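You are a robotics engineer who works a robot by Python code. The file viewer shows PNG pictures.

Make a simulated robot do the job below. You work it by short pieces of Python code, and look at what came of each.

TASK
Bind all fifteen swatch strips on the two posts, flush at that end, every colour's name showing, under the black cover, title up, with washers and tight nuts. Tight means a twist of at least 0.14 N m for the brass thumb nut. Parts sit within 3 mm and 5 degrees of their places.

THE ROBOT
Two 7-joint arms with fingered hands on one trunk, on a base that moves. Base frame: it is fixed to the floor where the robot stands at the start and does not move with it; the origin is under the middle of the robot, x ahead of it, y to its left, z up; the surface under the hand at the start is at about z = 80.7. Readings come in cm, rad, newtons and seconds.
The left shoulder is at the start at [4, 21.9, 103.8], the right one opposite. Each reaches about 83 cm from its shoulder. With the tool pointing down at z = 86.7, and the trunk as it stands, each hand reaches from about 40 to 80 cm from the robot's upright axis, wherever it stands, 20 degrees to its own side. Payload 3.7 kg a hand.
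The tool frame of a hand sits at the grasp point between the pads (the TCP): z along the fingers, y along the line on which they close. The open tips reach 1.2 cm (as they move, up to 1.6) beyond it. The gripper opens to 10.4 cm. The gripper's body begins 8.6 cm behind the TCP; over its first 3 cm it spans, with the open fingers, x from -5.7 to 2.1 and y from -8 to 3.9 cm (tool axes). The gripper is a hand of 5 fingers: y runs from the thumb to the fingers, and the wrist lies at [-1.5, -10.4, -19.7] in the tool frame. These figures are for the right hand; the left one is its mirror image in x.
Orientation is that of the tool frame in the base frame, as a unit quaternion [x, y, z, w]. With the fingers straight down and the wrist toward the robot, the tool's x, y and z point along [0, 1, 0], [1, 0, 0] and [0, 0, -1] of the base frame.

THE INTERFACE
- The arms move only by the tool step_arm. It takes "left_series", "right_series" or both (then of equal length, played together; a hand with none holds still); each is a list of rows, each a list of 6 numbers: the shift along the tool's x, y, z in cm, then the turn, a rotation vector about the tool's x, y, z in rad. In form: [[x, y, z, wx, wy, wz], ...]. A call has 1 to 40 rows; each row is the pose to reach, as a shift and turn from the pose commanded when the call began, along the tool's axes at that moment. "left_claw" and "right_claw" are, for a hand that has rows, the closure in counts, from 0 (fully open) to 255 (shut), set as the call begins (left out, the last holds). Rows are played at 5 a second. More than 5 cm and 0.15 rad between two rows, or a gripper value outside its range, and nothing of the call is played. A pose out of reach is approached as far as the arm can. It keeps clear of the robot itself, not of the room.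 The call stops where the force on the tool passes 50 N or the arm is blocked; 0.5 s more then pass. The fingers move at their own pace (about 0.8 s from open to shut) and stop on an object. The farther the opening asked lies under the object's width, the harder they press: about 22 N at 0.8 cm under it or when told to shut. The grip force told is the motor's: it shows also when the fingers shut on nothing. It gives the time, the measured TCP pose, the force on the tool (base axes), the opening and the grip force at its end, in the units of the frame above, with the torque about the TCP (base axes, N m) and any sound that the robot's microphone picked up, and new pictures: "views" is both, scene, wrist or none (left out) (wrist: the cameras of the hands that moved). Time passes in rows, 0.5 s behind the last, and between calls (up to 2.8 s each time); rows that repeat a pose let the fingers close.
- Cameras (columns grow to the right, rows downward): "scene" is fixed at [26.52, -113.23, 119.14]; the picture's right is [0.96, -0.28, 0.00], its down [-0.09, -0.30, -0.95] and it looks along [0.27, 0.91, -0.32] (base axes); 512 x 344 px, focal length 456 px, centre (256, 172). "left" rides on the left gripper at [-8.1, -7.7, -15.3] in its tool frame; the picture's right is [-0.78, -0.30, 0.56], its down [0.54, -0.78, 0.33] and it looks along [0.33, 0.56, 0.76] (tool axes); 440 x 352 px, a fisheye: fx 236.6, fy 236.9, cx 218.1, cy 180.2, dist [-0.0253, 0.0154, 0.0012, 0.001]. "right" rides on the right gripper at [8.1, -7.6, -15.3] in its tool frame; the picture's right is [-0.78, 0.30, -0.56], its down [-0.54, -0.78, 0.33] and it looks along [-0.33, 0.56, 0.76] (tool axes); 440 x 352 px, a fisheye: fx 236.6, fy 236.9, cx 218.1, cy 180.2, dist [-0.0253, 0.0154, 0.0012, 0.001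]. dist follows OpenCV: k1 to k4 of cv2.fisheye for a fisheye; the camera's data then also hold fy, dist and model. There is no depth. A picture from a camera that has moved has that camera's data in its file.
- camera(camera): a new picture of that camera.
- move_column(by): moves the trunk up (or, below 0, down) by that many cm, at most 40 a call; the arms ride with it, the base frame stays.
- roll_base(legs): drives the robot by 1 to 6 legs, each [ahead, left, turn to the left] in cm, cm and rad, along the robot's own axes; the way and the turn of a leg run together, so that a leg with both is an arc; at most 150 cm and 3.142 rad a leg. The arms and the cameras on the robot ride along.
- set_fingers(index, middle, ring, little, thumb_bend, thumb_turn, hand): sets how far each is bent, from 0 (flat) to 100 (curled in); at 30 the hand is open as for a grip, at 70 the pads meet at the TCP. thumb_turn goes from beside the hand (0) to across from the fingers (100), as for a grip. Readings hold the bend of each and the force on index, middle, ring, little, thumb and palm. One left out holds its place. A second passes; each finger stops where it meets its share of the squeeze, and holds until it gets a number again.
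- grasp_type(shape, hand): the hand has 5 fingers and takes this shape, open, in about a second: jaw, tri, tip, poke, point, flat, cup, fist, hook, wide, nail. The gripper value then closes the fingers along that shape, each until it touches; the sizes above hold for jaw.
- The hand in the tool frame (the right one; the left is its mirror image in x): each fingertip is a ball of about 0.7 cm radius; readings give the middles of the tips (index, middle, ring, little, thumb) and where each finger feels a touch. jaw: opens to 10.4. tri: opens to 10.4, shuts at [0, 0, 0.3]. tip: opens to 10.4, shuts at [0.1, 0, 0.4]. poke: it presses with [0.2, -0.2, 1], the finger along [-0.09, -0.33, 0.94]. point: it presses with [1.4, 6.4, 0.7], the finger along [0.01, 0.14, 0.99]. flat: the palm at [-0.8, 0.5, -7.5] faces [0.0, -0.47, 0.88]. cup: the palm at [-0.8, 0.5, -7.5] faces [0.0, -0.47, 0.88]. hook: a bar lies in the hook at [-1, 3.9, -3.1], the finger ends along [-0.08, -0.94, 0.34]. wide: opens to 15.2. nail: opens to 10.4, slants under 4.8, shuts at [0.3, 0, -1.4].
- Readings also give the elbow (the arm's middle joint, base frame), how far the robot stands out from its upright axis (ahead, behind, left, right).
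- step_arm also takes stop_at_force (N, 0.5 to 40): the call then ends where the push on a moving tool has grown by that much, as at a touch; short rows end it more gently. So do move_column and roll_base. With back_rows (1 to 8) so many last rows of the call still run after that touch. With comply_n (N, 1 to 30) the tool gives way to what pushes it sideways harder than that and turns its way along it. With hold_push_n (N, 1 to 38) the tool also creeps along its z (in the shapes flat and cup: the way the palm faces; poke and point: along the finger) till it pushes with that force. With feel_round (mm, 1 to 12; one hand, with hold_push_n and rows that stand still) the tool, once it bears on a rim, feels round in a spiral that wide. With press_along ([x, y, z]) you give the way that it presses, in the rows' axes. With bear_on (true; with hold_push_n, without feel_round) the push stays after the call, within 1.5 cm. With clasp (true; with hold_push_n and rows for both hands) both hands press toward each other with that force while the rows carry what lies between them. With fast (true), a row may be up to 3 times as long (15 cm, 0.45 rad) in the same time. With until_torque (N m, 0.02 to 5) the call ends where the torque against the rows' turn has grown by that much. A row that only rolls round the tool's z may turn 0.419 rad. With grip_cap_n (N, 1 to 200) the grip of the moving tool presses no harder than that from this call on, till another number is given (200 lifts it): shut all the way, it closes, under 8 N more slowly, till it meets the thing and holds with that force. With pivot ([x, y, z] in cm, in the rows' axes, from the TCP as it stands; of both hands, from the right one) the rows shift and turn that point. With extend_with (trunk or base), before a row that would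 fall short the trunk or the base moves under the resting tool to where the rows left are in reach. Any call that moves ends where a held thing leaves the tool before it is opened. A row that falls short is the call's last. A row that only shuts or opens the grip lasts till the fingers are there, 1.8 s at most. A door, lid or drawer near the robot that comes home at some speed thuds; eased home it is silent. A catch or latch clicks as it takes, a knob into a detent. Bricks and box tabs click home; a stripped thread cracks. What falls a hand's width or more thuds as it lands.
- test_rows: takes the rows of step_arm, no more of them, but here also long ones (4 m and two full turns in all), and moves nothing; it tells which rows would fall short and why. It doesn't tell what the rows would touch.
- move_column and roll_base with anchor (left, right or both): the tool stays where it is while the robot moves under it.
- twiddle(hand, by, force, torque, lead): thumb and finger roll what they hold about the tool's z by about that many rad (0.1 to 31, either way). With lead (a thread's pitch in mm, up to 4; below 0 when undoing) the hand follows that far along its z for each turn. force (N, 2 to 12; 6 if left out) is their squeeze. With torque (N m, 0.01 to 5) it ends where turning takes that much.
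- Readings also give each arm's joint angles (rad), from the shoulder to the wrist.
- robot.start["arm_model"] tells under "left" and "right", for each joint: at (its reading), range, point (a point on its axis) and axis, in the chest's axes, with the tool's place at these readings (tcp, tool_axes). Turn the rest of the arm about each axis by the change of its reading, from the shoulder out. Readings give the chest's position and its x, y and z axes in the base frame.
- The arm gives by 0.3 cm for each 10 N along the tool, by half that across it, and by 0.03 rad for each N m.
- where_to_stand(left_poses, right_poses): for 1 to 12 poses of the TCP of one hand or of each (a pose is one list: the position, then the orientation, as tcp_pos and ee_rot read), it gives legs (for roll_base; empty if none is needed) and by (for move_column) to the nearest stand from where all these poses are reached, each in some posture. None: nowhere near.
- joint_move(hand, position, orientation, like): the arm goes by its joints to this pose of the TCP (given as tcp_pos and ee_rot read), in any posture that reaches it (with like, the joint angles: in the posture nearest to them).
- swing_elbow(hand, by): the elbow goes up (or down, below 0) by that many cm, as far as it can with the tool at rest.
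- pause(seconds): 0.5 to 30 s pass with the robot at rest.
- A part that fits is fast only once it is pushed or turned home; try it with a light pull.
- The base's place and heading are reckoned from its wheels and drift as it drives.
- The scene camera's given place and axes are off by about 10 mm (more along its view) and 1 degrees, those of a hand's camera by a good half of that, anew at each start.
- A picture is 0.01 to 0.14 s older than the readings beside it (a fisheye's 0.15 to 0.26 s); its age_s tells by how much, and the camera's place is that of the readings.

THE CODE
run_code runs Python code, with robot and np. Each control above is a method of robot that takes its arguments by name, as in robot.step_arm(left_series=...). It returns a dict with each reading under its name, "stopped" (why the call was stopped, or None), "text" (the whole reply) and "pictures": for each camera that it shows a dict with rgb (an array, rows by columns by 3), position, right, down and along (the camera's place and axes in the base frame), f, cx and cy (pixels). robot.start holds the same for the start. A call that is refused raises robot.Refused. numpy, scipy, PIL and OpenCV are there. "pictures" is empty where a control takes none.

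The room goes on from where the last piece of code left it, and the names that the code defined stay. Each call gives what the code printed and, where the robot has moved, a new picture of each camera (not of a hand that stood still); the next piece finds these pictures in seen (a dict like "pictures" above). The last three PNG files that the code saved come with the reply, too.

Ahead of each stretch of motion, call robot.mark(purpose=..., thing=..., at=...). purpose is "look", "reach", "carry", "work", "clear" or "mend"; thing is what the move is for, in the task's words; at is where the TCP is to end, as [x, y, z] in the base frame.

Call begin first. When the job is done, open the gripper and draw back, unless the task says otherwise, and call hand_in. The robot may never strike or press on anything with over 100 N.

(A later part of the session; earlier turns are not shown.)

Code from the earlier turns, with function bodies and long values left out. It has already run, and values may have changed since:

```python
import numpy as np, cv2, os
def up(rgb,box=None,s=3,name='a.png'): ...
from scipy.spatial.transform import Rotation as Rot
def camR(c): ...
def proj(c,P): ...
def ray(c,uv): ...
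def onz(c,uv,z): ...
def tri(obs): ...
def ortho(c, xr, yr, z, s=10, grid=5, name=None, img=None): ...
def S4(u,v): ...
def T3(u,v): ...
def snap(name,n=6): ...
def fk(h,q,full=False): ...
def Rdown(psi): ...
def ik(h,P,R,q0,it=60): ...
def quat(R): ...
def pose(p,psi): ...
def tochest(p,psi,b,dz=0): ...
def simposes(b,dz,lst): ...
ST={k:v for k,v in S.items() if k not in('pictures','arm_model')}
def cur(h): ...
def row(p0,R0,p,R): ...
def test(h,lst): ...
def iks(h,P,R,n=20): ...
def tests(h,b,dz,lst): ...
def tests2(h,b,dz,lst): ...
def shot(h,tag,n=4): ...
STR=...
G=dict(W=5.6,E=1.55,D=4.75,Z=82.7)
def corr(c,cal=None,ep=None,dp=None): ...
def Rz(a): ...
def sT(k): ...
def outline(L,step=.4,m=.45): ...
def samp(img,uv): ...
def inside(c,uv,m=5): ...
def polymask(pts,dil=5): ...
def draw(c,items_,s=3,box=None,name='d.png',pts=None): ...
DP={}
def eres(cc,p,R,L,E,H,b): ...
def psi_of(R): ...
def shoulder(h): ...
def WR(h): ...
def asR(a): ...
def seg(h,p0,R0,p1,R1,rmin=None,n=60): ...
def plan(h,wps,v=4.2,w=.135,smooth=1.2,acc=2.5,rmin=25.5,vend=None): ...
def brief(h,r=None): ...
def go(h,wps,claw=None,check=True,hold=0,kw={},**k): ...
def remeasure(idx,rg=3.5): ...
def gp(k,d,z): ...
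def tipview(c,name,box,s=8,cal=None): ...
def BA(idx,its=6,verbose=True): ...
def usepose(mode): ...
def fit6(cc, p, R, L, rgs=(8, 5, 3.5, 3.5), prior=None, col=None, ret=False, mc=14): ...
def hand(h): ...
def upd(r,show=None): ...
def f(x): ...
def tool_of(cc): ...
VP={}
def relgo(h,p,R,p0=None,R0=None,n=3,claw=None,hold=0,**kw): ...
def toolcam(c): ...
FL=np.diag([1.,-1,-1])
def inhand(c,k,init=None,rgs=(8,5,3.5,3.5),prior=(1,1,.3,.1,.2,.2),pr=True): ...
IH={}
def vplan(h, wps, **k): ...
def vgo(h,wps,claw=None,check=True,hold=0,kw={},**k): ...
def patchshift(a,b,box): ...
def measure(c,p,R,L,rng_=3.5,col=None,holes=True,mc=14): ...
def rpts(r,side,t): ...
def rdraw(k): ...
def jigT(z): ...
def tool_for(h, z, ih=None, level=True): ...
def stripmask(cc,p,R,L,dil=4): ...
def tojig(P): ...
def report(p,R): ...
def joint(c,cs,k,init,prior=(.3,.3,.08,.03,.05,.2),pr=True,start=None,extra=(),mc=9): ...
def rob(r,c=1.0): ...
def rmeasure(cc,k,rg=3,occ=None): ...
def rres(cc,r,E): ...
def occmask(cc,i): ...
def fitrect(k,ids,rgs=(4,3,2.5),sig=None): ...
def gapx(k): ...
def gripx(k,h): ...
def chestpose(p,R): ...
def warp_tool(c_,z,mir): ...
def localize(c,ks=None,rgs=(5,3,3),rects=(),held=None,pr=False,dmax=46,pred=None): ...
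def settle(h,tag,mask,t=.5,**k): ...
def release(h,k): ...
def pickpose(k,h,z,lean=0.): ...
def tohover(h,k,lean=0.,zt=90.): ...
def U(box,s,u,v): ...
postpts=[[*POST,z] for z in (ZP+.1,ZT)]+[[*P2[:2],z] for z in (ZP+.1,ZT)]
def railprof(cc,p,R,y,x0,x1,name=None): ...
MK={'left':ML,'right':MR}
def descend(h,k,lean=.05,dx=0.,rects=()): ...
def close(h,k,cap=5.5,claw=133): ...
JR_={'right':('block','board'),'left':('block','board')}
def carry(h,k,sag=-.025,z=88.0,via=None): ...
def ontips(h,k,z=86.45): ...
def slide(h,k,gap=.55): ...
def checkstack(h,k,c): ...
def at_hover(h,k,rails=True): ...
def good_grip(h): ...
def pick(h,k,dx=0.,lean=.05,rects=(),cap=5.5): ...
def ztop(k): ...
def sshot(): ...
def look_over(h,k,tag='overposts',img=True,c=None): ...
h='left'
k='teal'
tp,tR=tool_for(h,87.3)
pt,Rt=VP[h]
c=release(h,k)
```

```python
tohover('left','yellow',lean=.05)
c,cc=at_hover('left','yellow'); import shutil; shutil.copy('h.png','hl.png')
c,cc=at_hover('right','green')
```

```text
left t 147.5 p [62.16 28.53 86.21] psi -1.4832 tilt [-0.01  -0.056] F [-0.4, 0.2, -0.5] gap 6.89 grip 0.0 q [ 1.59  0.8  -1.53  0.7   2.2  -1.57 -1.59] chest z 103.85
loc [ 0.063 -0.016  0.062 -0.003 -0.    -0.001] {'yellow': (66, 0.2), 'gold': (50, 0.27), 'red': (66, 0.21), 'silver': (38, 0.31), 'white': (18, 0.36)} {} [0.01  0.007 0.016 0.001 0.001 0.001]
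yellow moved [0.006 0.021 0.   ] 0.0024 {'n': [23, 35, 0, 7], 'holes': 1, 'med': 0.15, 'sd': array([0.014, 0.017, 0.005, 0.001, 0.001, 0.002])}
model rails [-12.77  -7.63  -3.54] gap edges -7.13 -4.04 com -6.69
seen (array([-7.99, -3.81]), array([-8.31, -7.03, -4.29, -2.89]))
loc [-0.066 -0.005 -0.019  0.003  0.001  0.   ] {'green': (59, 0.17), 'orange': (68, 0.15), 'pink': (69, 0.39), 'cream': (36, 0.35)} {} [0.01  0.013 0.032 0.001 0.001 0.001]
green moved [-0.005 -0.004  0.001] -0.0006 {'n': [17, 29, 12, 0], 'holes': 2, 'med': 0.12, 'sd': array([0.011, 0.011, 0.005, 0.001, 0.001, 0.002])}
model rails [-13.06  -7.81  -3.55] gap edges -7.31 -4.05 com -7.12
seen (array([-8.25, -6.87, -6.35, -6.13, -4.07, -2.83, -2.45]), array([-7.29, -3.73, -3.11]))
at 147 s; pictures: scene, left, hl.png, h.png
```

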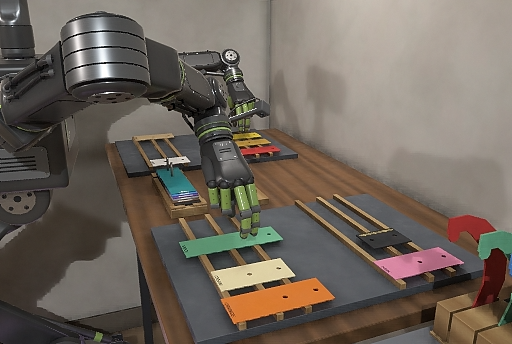

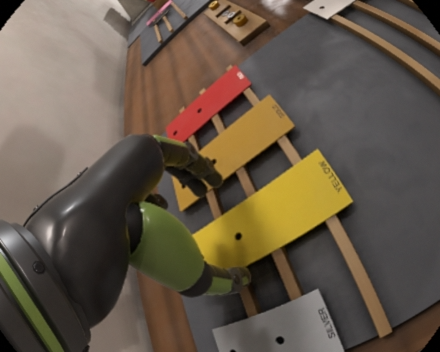

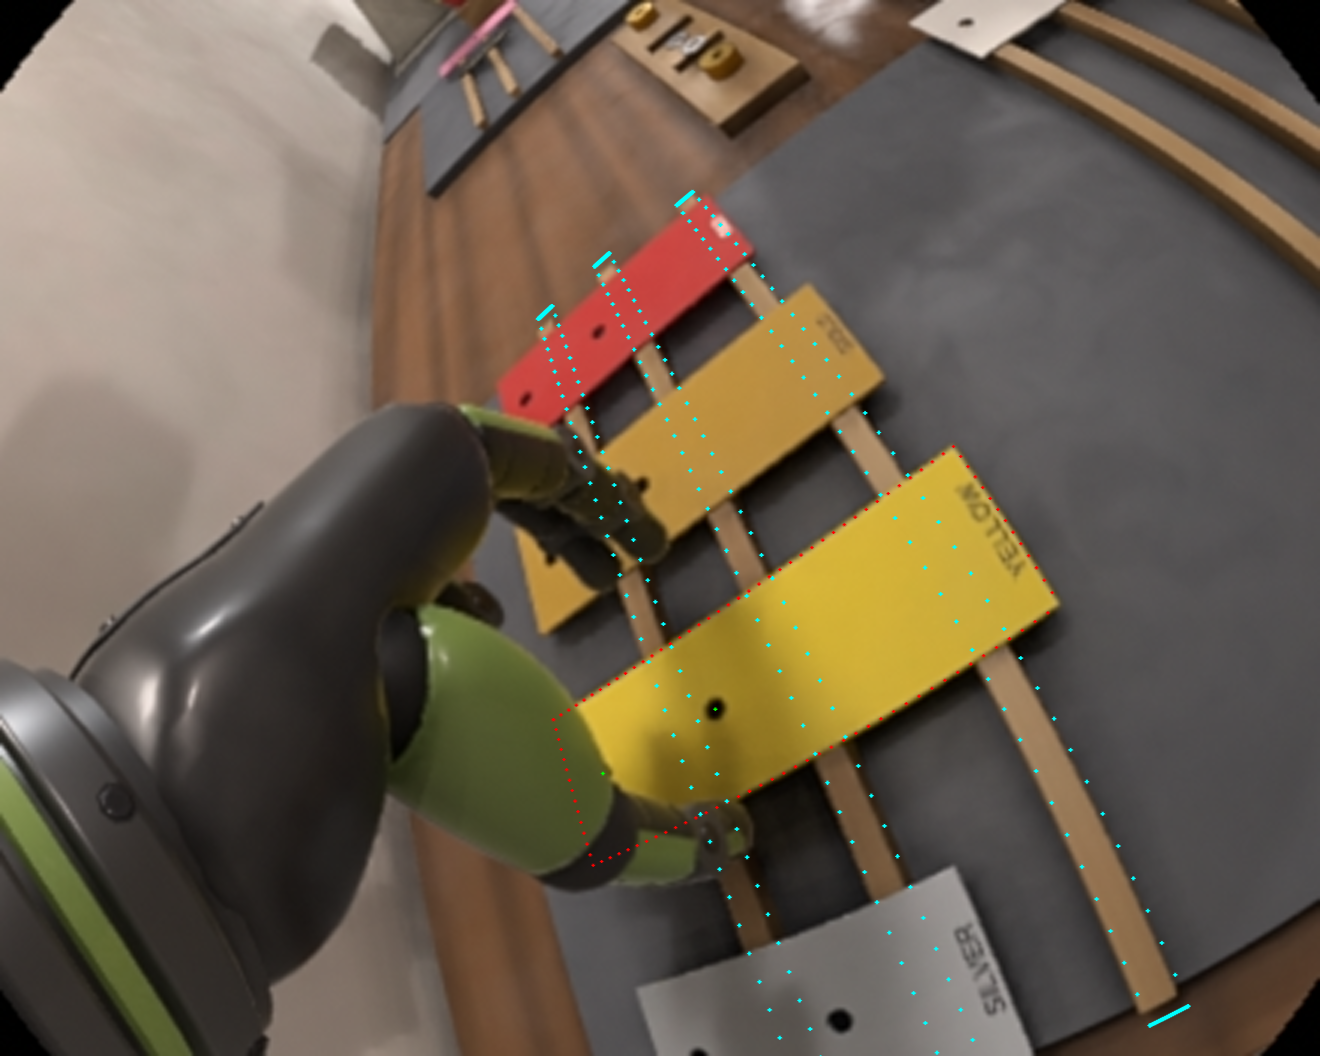

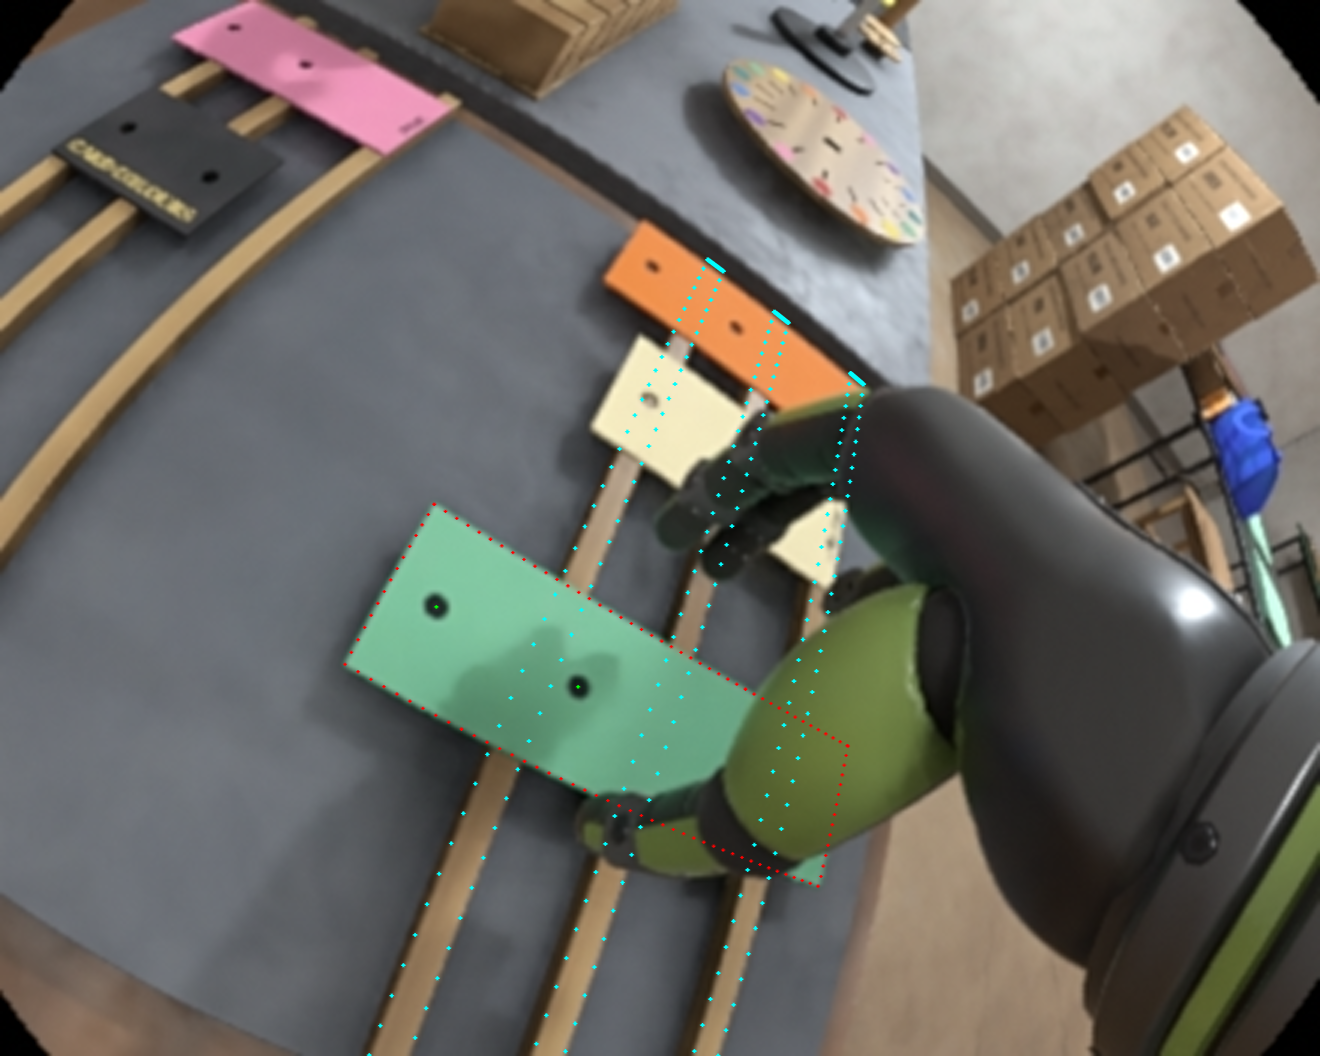

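```python
h='right';k='green'
robot.mark(purpose='reach',thing='green swatch strip',at=[float(x) for x in pickpose(k,h,82.75,.05)[0]])
if pick(h,k,dx=0.,lean=.05): c=carry(h,k,sag=-.035,z=87.9)
```

```text
right t 149.5 p [ 43.81 -43.3   82.85] psi -1.4773 tilt [-0.016 -0.053] F [0.8, 0.8, -0.2] gap 7.03 grip 0.0 q [ 2.14  0.96 -2.32  2.21 -1.84  1.73 -0.5 ] chest z 103.85
loc [-0.111  0.     0.014  0.001 -0.     0.001] {'green': (50, 0.18), 'orange': (75, 0.15), 'pink': (35, 0.3), 'cream': (34, 0.35)} {} [0.008 0.014 0.024 0.001 0.001 0.001]
at [ 43.749 -43.303  82.743] err [ 0.042 -0.008  0.013] tilt err [-0.004  0.002  0.   ] fingers [0.1, 0.0, 0.0, 0.0, 0.0, 0.0]
{'tcp_pos': [43.81, -43.3, 82.85], 'force': [0.2, 0.0, -0.1], 'finger_gap': 5.15, 'grasp_force': 4.5, 'bend': [50.0, 51.0, 100.0, 100.0, 50.0, 100.0], 'finger forces': [1.6, 2.9, 0.1, 0.1, 4.7, 0.0], 'fingertips': [[0.89, 3.28, 0.39], [-0.76, 3.29, 0.47], [-2.51, -0.54, -6.37], [-3.62, -0.6, -6.92], [-0.06, -3.44, 0.22]], 'touch': [[0.89, 2.66, 0.4], [-0.84, 2.66, 0.37], None, None, [-0.05, -2.91, 0.34]]}
expected [ 5.622 -0.017  0.408] [0.019  0.0517 0.    ]
in hand [5.7   0.023 0.183] roll,pitch,yaw [ 0.0185  0.0421 -0.0192] {'n': [21, 16, 12, 3], 'holes': 2, 'med': 0.24, 'sd': array([0.012, 0.032, 0.069, 0.008, 0.006, 0.003])}
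grip ok True
right t 156.8 p [36.35 -9.19 88.08] psi 0.1174 tilt [ 0.015 -0.016] F [-0.4, 0.5, -0.6] gap 5.09 grip 3.8 q [ 2.15  0.25 -1.83  2.43 -1.88  1.39 -1.01] chest z 103.63
{'tcp_pos': [36.35, -9.19, 88.08], 'force': [-0.4, 0.5, -0.6], 'finger_gap': 5.09, 'grasp_force': 3.8, 'bend': [50.0, 51.0, 100.0, 100.0, 50.0, 100.0], 'finger forces': [1.2, 2.9, 0.0, 0.0, 3.9, 0.0], 'fingertips': [[0.89, 3.28, 0.39], [-0.89, 3.2, 0.4], [-2.5, -0.55, -6.35], [-3.62, -0.6, -6.92], [-0.03, -3.59, 0.2]], 'touch': [[0.87, 2.61, 0.38], [-0.86, 2.67, 0.32], None, None, [0.04, -2.96, 0.27]]}
in hand [5.662 0.035 0.164] roll,pitch,yaw [ 0.0307  0.0374 -0.0221] {'n': [20, 16, 12, 4], 'holes': 2, 'med': 0.27, 'sd': array([0.013, 0.035, 0.075, 0.009, 0.006, 0.003])}
loc [-0.095  0.208 -0.141 -0.002 -0.    -0.001] {'red': (81, 0.19), 'white': (62, 0.13)} {'block': [(2, 14, 0.3), (3, 5, 0.2)], 'board': [(0, 27, -0.0), (1, 23, 0.2), (2, 16, -0.0)]} [0.018 0.013 0.02  0.001 0.001 0.001]
outer hole (along,across,z) [ 0.131  0.156 87.708] inner [ 0.133  0.173 87.835] roll,pitch,yaw [ 0.0099  0.0264 -0.0037]
at 157 s; pictures: scene, right, g.png, r.png, s.png
```

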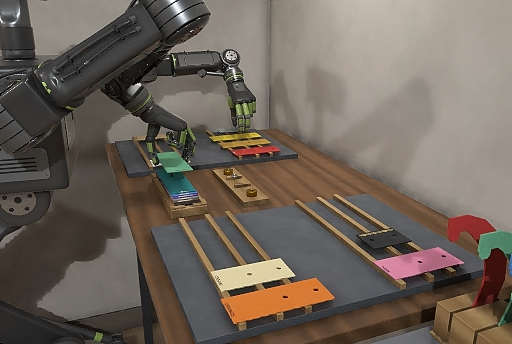

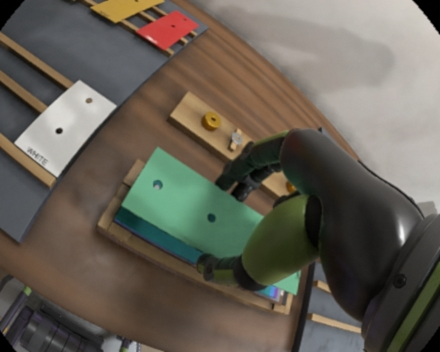

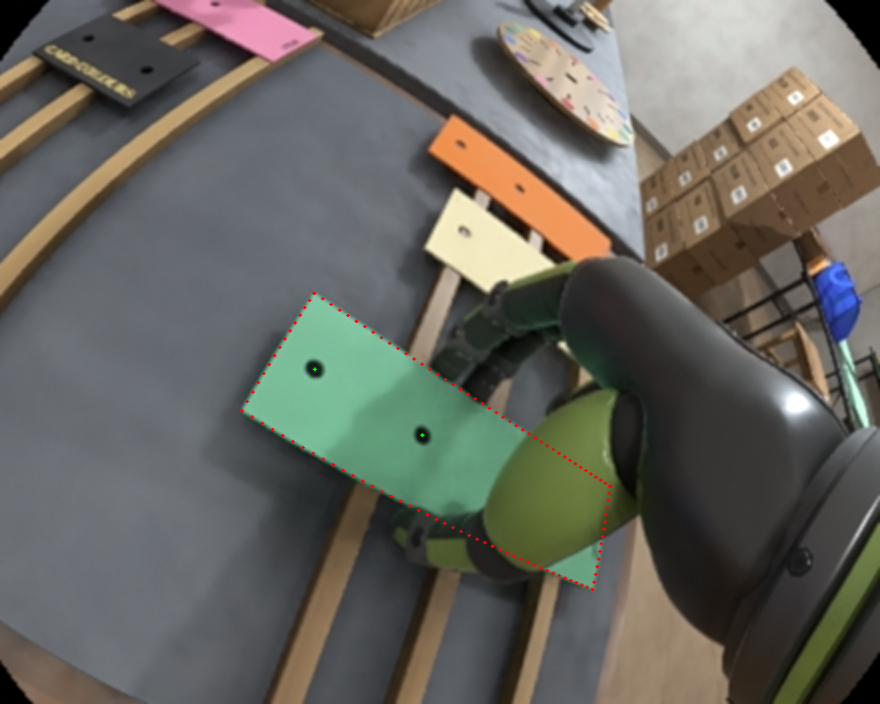

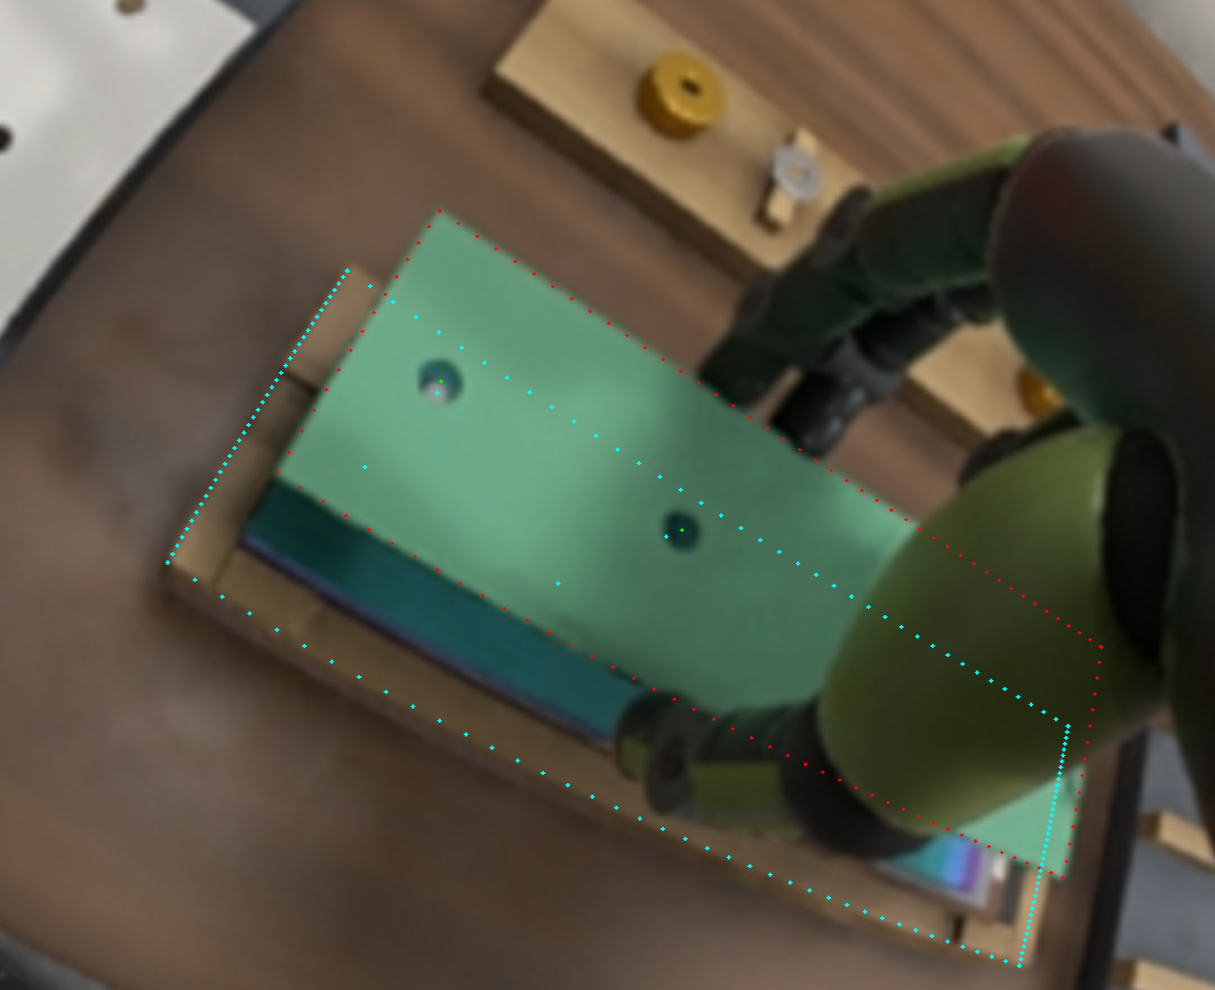

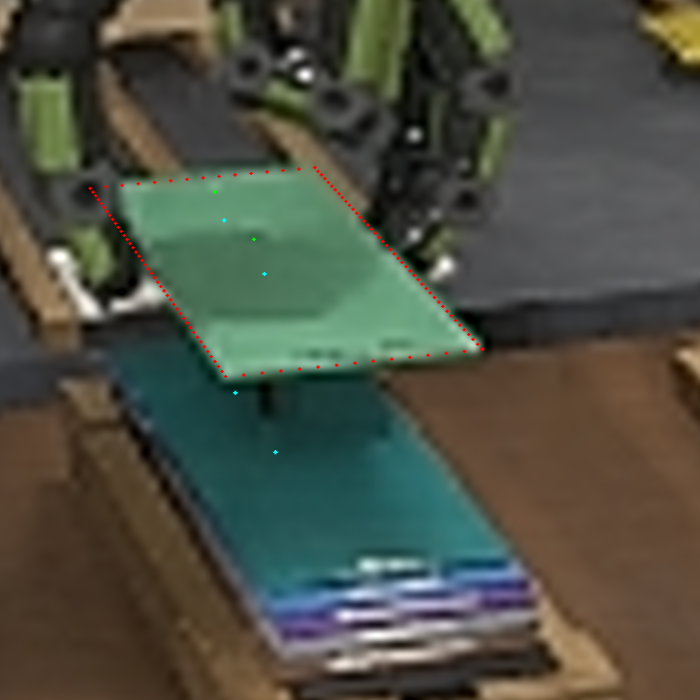

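```python
def herr(h):
    pt,Rt=VP[h]; p,R=pt+Rt@IH[h][0],Rt@IH[h][1]
    a,b=tojig(p),tojig(p-R[:,0]*G['D'])+[G['D'],0,0]; return max(np.hypot(*a[:2]),np.hypot(*b[:2])),min(a[2],b[2]),max(a[2],b[2])
def seat(h,k,tol=.125,z=86.5,tries=3):
    for it in range(tries):
        e,zl,zh=herr(h)
        if e<tol and zh<87.65: break
        tp,tR=tool_for(h,87.38)
        if it==0: vgo(h,[(tp,tR)],v=.45,w=.02,smooth=.08,acc=1.5,hold=1,check=False)
        else: relgo(h,tp,tR,n=2,hold=1)
        c=look_over(h,k,'align',img=False)
    e,zl,zh=herr(h)
    if e>=tol: print('NOT ALIGNED',e); return look_over(h,k,c=c)
    tp,tR=tool_for(h,z); zm=tool_for(h,87.25)[0][2]
    vgo(h,[((tp[0],tp[1],min(zm,VP[h][0][2])),tR),(tp,tR)],v=.4,w=.02,smooth=.08,acc=1.5,hold=1,check=False); hand(h)
    return look_over(h,k,'ontips')
c=seat(h,k)
```

```text
right t 157.8 p [36.32 -9.25 87.68] psi 0.1227 tilt [ 0.035 -0.023] F [-0.2, 0.6, 0.6] gap 5.13 grip 5.2 q [ 2.14  0.26 -1.84  2.45 -1.93  1.38 -0.99] chest z 103.63
in hand [ 5.645  0.057 -0.051] roll,pitch,yaw [ 0.0208  0.0049 -0.026 ] {'n': [21, 16, 11, 2], 'holes': 2, 'med': 0.17, 'sd': array([0.013, 0.036, 0.077, 0.009, 0.006, 0.003])}
loc [-0.245  0.098 -0.178  0.001 -0.002 -0.002] {'red': (81, 0.25), 'white': (60, 0.15)} {'block': [(2, 14, 0.2), (3, 6, 0.7)], 'board': [(0, 27, 0.0), (1, 23, 0.1), (2, 16, -0.1)]} [0.02  0.013 0.021 0.001 0.001 0.001]
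outer hole (along,across,z) [-0.073  0.046 87.59 ] inner [-0.071  0.054 87.463] roll,pitch,yaw [-0.0066 -0.0266 -0.0018]
right t 159.1 p [36.3  -9.26 86.77] psi 0.1230 tilt [ 0.015 -0.019] F [0.2, -0.7, -0.1] gap 5.12 grip 4.4 q [ 2.12  0.23 -1.86  2.43 -1.94  1.38 -0.99] chest z 103.63
{'tcp_pos': [36.3, -9.26, 86.77], 'force': [0.2, -0.7, -0.1], 'finger_gap': 5.12, 'grasp_force': 4.4, 'bend': [51.0, 51.0, 100.0, 100.0, 50.0, 100.0], 'finger forces': [0.9, 3.5, 0.1, 0.1, 4.4, 0.0], 'fingertips': [[0.8, 3.22, 0.42], [-0.89, 3.2, 0.4], [-2.53, -0.5, -6.39], [-3.73, -0.6, -6.92], [-0.05, -3.57, 0.3]], 'touch': [[0.85, 2.83, -0.15], [-0.95, 2.67, 0.3], None, None, [-0.1, -2.95, 0.24]]}
in hand [ 5.343  0.048 -1.829] roll,pitch,yaw [-0.0216 -0.2755 -0.0291] {'n': [17, 17, 12, 1], 'holes': 2, 'med': 0.2, 'sd': array([0.015, 0.042, 0.079, 0.009, 0.006, 0.004])}
loc [-0.195  0.093 -0.142 -0.001  0.    -0.003] {'gold': (24, 0.75), 'red': (82, 0.27), 'white': (63, 0.14)} {'block': [(2, 14, 0.0), (3, 12, 0.3)], 'board': [(0, 27, -0.2), (1, 20, 0.3), (2, 16, -0.0)]} [0.017 0.011 0.016 0.001 0.001 0.001]
outer hole (along,across,z) [-0.174  0.046 88.399] inner [ 0.026  0.032 87.03 ] roll,pitch,yaw [-0.0385 -0.2897 -0.0027]
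at 159 s; pictures: scene, right, r.png, s.png
```

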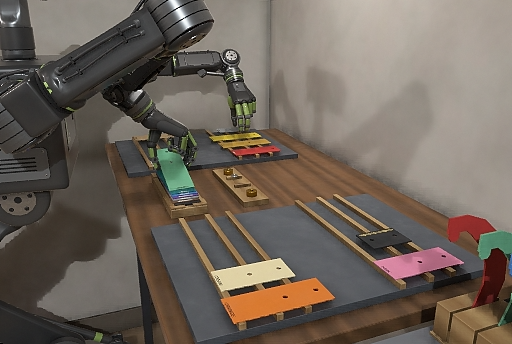

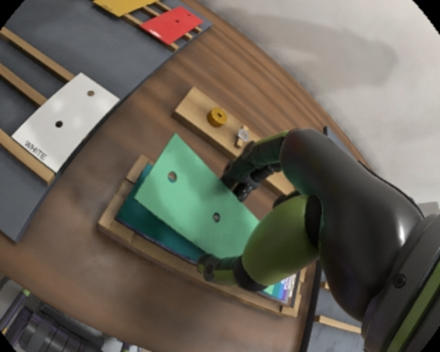

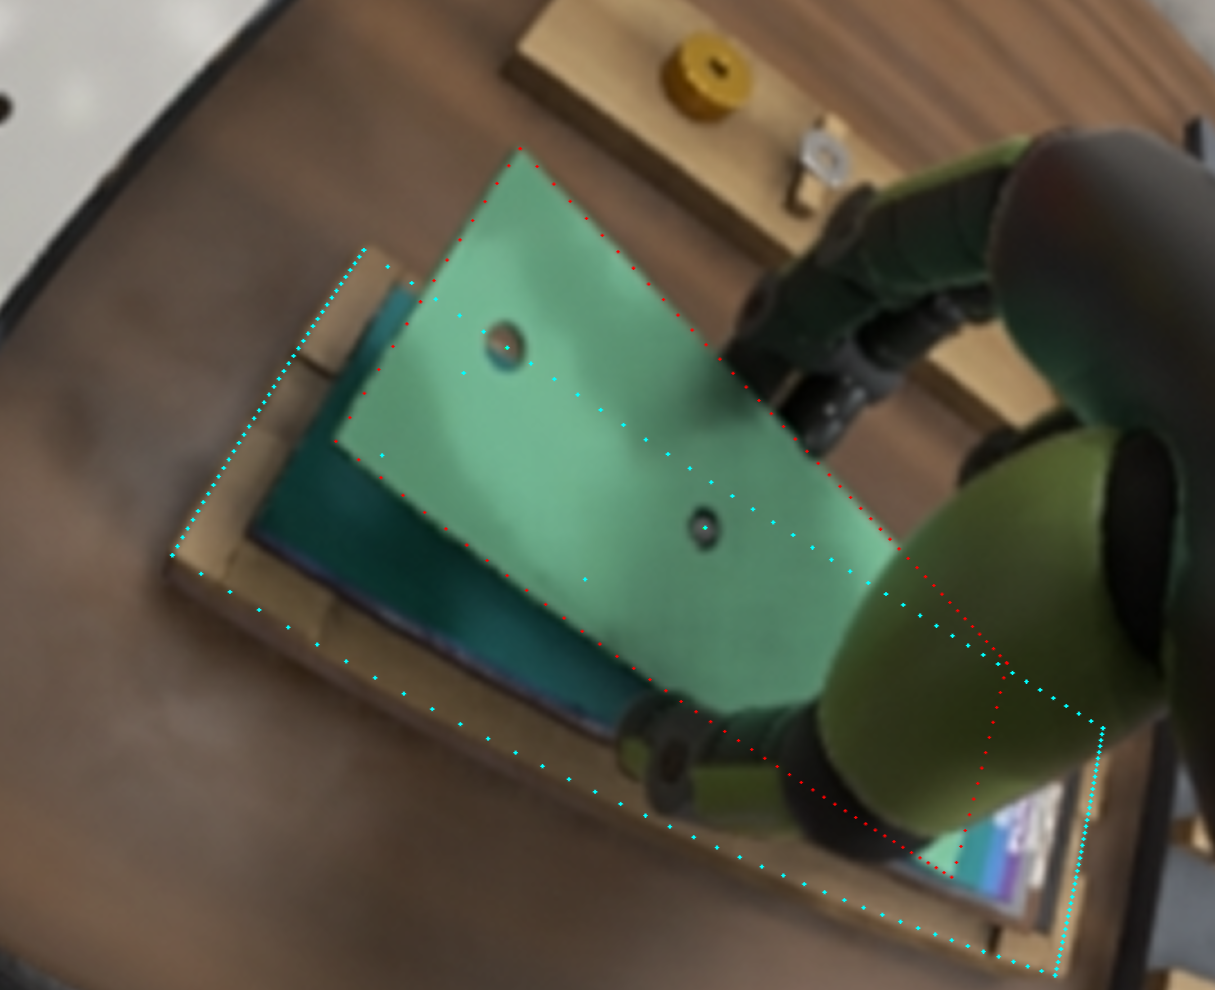

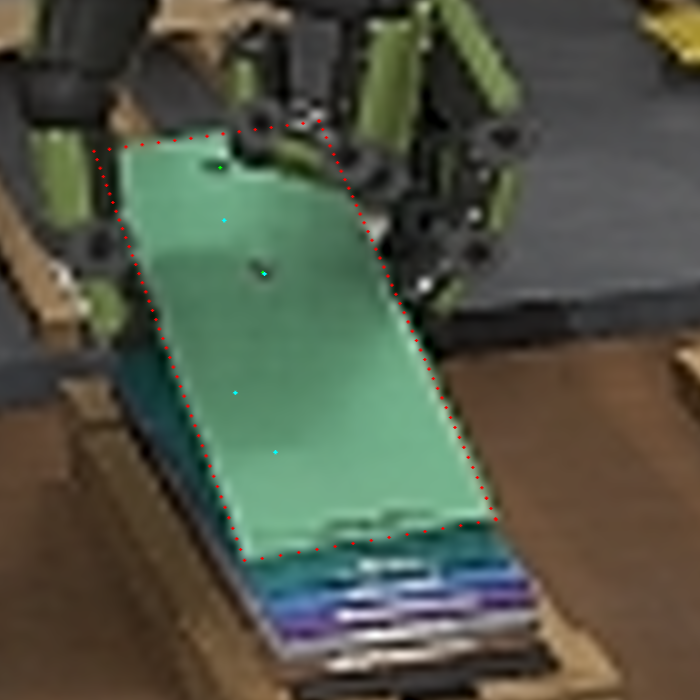

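```python
pt,Rt=VP[h]
robot.mark(purpose='carry',thing='green swatch strip',at=[float(pt[0]),float(pt[1]),84.2])
relgo(h,pt+[0.02,.04,-1.25],Rt,n=5,hold=1,stop_at_force=2.5); hand(h)
IH[h]=(np.array([5.45,.05,-1.0]),FL.T@Rot.from_rotvec([0,-.17,-.028]).as_matrix())
c=look_over(h,k,'tilted')
```

```text
STOPPED: stopped in row 6 (right hand): the held thing left the tool; the commanded pose is now the measured one
  >> stopped in row 6 (right hand): the held thing left the tool; the commanded pose is now the measured one
{'tcp_pos': [36.33, -9.07, 85.54], 'force': [0.4, 0.0, -0.5], 'finger_gap': 5.01, 'grasp_force': 0.0, 'bend': [51.0, 51.0, 97.0, 98.0, 51.0, 100.0], 'finger forces': [0.0, 0.1, 0.0, 0.0, 0.0, 0.0], 'fingertips': [[0.8, 3.22, 0.42], [-0.89, 3.2, 0.4], [-2.52, -0.57, -5.88], [-3.71, -0.78, -6.41], [-0.06, -3.41, 0.27]]}
in hand [5.321 0.571 0.073] roll,pitch,yaw [-0.1405 -0.0676 -0.0165] {'n': [18, 10, 12, 1], 'holes': 0, 'med': 0.31, 'sd': array([0.028, 0.118, 0.281, 0.033, 0.02 , 0.005])}
loc [-0.037  0.163 -0.2    0.001 -0.001 -0.003] {'red': (68, 0.37), 'white': (60, 0.16)} {'block': [(2, 14, 0.2), (3, 13, 0.3)], 'board': [(0, 28, -0.2), (1, 20, 0.2), (2, 16, -0.1)]} [0.019 0.01  0.015 0.001 0.001 0.001]
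outer hole (along,across,z) [-0.117 -0.519 85.226] inner [-0.1   -0.583 84.829] roll,pitch,yaw [-0.1599 -0.0838  0.0067]
at 161 s; pictures: scene, right, r.png, s.png
```

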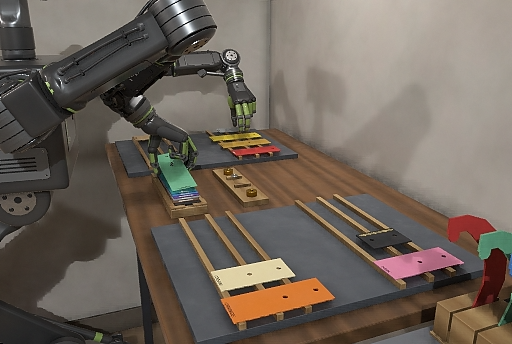

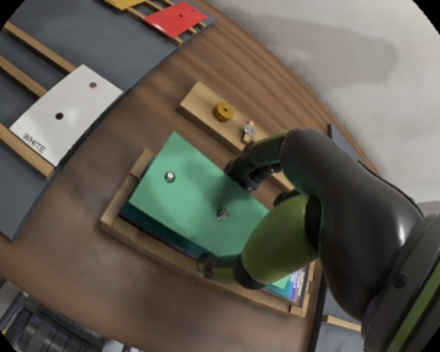

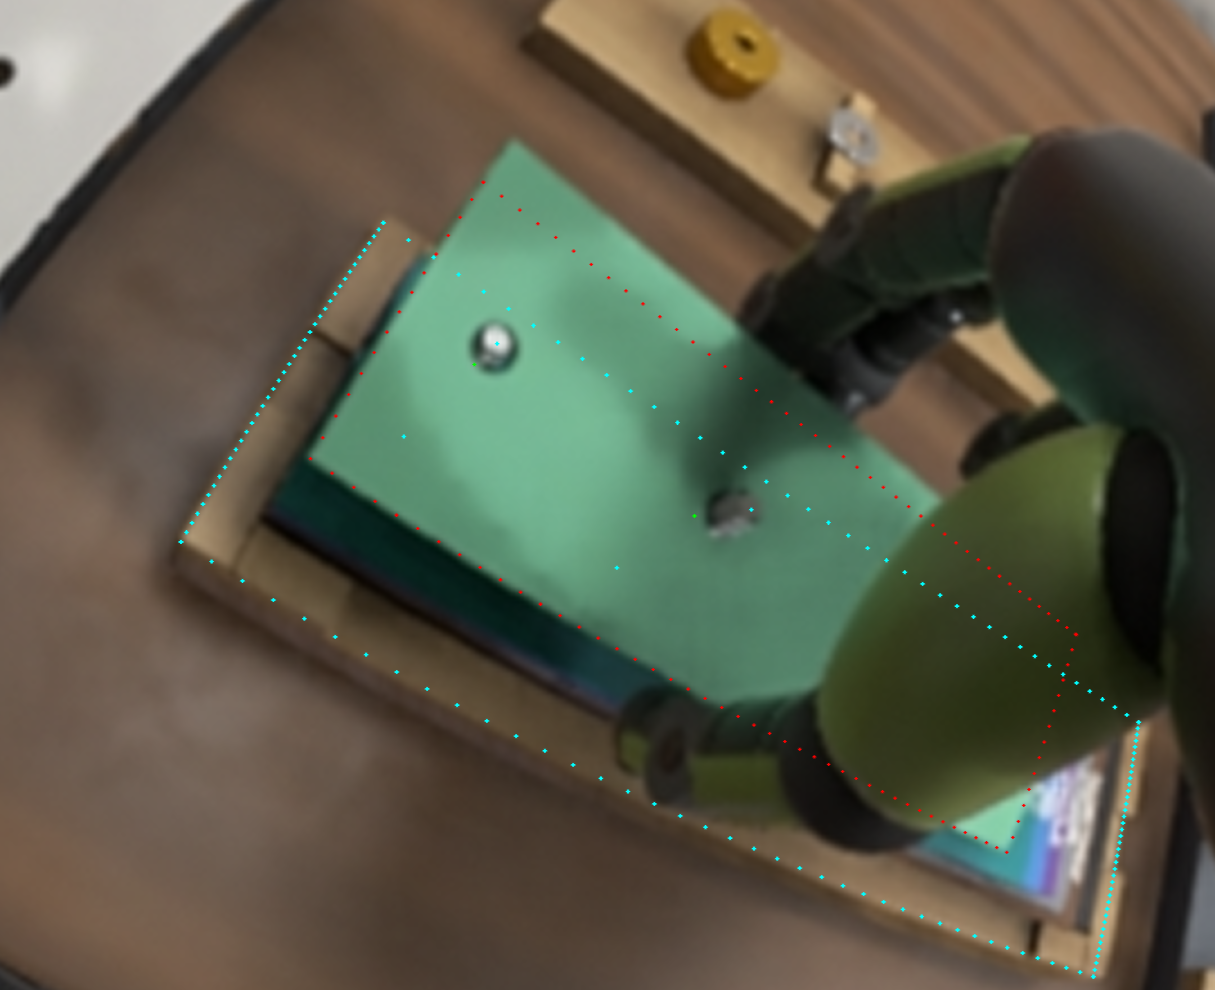

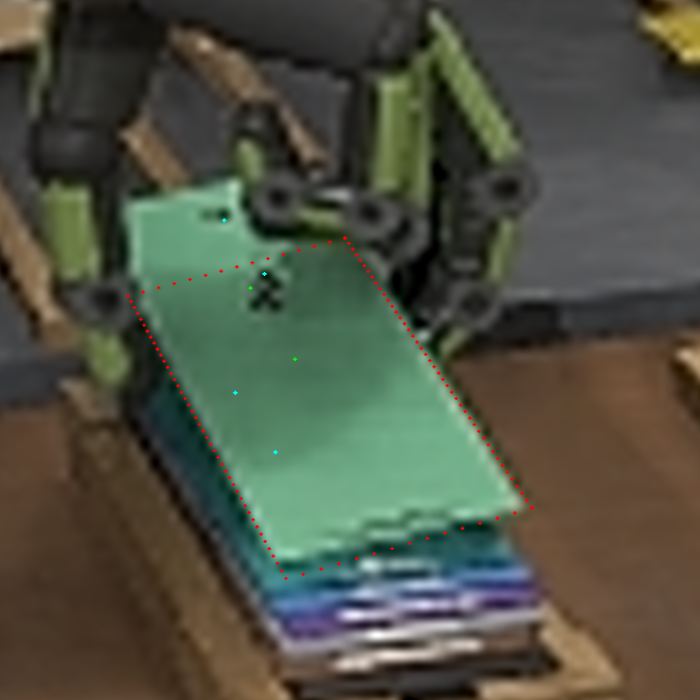

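```python
pt,Rt=VP[h]; print(pt)
P,Rj=jigT(87.1); R0=Rj@Rot.from_rotvec([-.12,-.21,0]).as_matrix(); P=P+[0,-.08,0]
ih=(Rt.T@(P-pt),Rt.T@R0)
IH[h]=joint(c,c['cs'],k,ih,prior=(1,1,1,.3,.3,.3),start=ih); report(pt+Rt@IH[h][0],Rt@IH[h][1])
cc=corr(c,dp=DP[c['i']])
draw(cc,[(pt+Rt@IH[h][0],Rt@IH[h][1],STR[k][3])],s=6,box=(110,120,320,310),name='r.png',pts=postpts)
draw(corr(c['cs']),[(pt+Rt@IH[h][0],Rt@IH[h][1],STR[k][3])],s=14,box=(145,140,215,210),name='s.png',pts=postpts)
up(c['rgb'],(155,160,240,228),14,'z.png')
```

```text
[36.17587245 -8.99478788 85.21158109]
joint [ 5.483 -0.109 -1.919] [-0.2089 -0.17    0.0077] [18, 14, 12, 1] 1 [29, 18, 5, 2] med 0.46 [0.013 0.024 0.049 0.011 0.005 0.002]
outer hole (along,across,z) [-0.     0.204 87.205] inner [ 0.085 -0.045 86.34 ] roll,pitch,yaw [-0.2273 -0.1868  0.0314]
at 161 s; pictures: r.png, s.png, z.png
```

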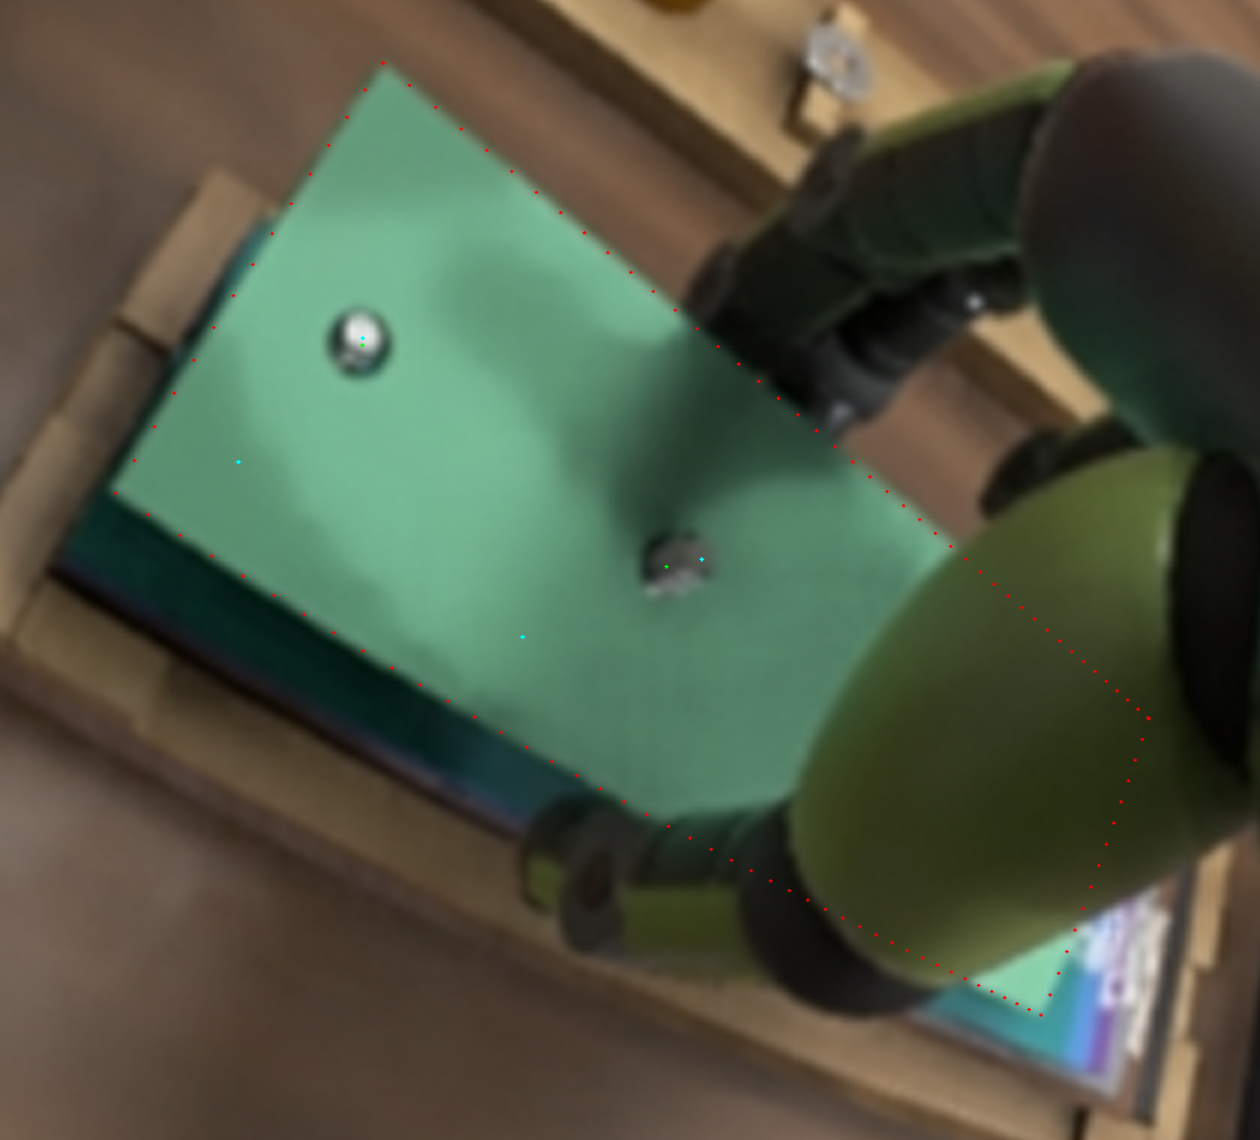

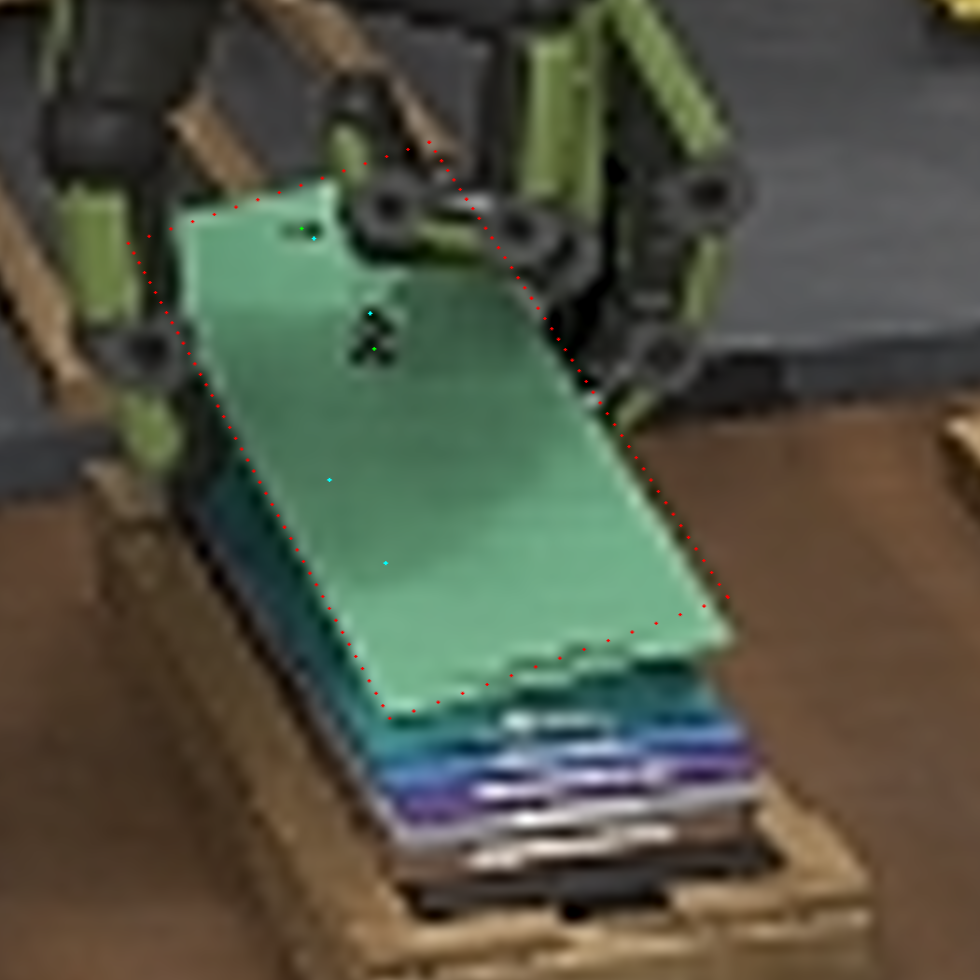

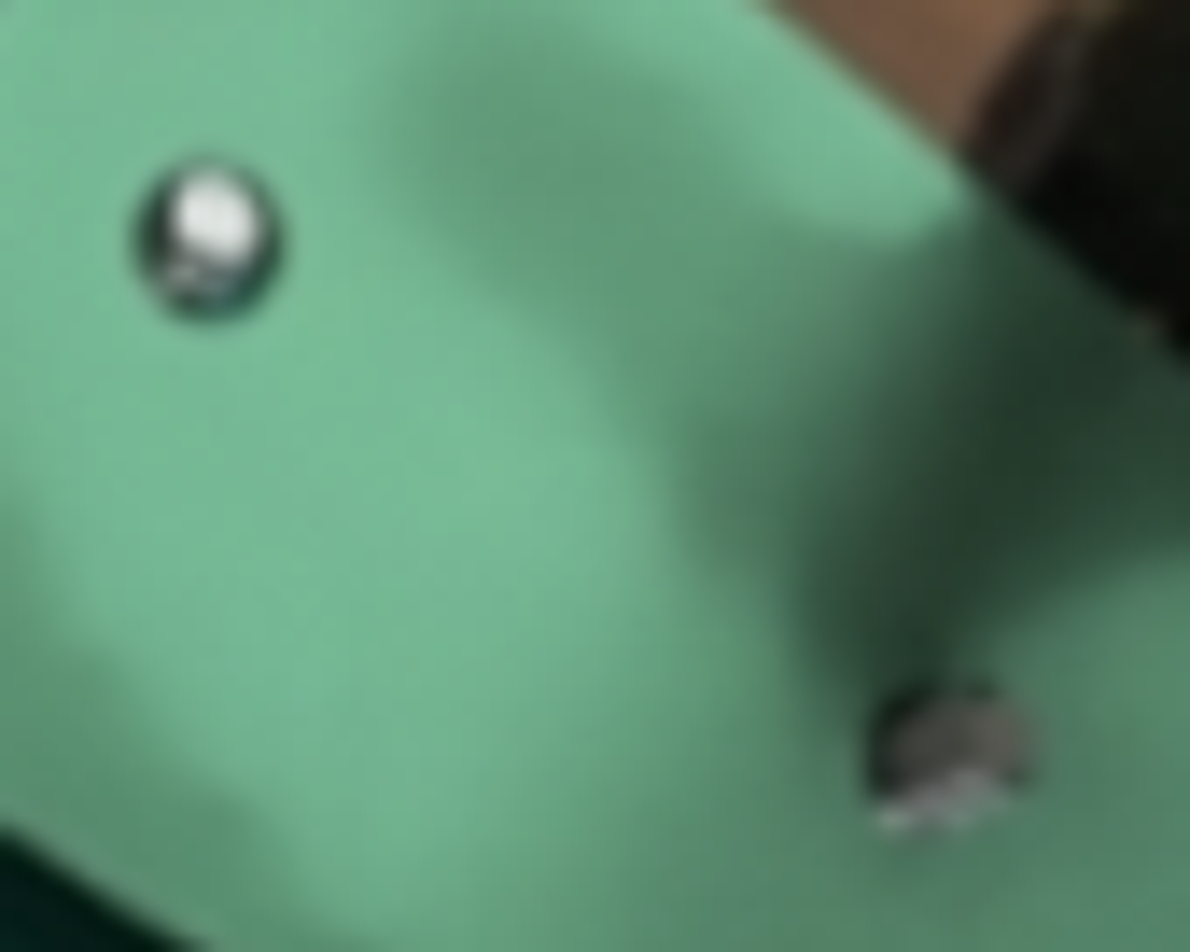

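```python
def refit(h,k,tag='refit',prior=(1,1,1,.3,.3,.3),box=(110,120,320,310)):
    c=shot(h,tag,n=6); c['mask']=MK[h]['grip']|MK[h]['pre']; c['cs']=sshot()
    cc,_=localize(c,rects=JR_[h],held=k,pr=True,pred=VP[h]); VP[h]=pt,Rt=tool_of(cc)
    IH[h]=joint(c,c['cs'],k,IH[h],prior=prior); report(pt+Rt@IH[h][0],Rt@IH[h][1])
    draw(cc,[(pt+Rt@IH[h][0],Rt@IH[h][1],STR[k][3])],s=5,box=box,name='r.png',pts=postpts)
    draw(corr(c['cs']),[(pt+Rt@IH[h][0],Rt@IH[h][1],STR[k][3])],s=12,box=(145,140,215,210),name='s.png',pts=postpts)
    return c
c=refit(h,k); up(c['rgb'],(155,160,240,228),10,'z.png'); print(VP[h][0],ST['right_finger forces'],ST['right_bend'])
```

```text
loc [-0.037  0.162 -0.202  0.001 -0.001 -0.003] {'red': (68, 0.38), 'white': (60, 0.16)} {'block': [(2, 14, 0.2), (3, 12, 0.3)], 'board': [(0, 28, -0.2), (1, 20, 0.2), (2, 16, -0.1)]} [0.019 0.011 0.015 0.001 0.001 0.001]
joint [ 5.483 -0.112 -1.925] [-0.2067 -0.1664  0.0066] [17, 14, 12, 0] 1 [28, 19, 5, 1] med 0.45 [0.013 0.025 0.052 0.014 0.011 0.003]
outer hole (along,across,z) [-0.002  0.207 87.21 ] inner [ 0.08  -0.034 86.361] roll,pitch,yaw [-0.2251 -0.1832  0.0303]
[36.1758359  -8.99531299 85.21011215] [0.0, 0.1, 0.0, 0.0, 0.0, 0.0] [51.0, 51.0, 97.0, 98.0, 51.0, 100.0]
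at 161 s; pictures: r.png, s.png, z.png
```

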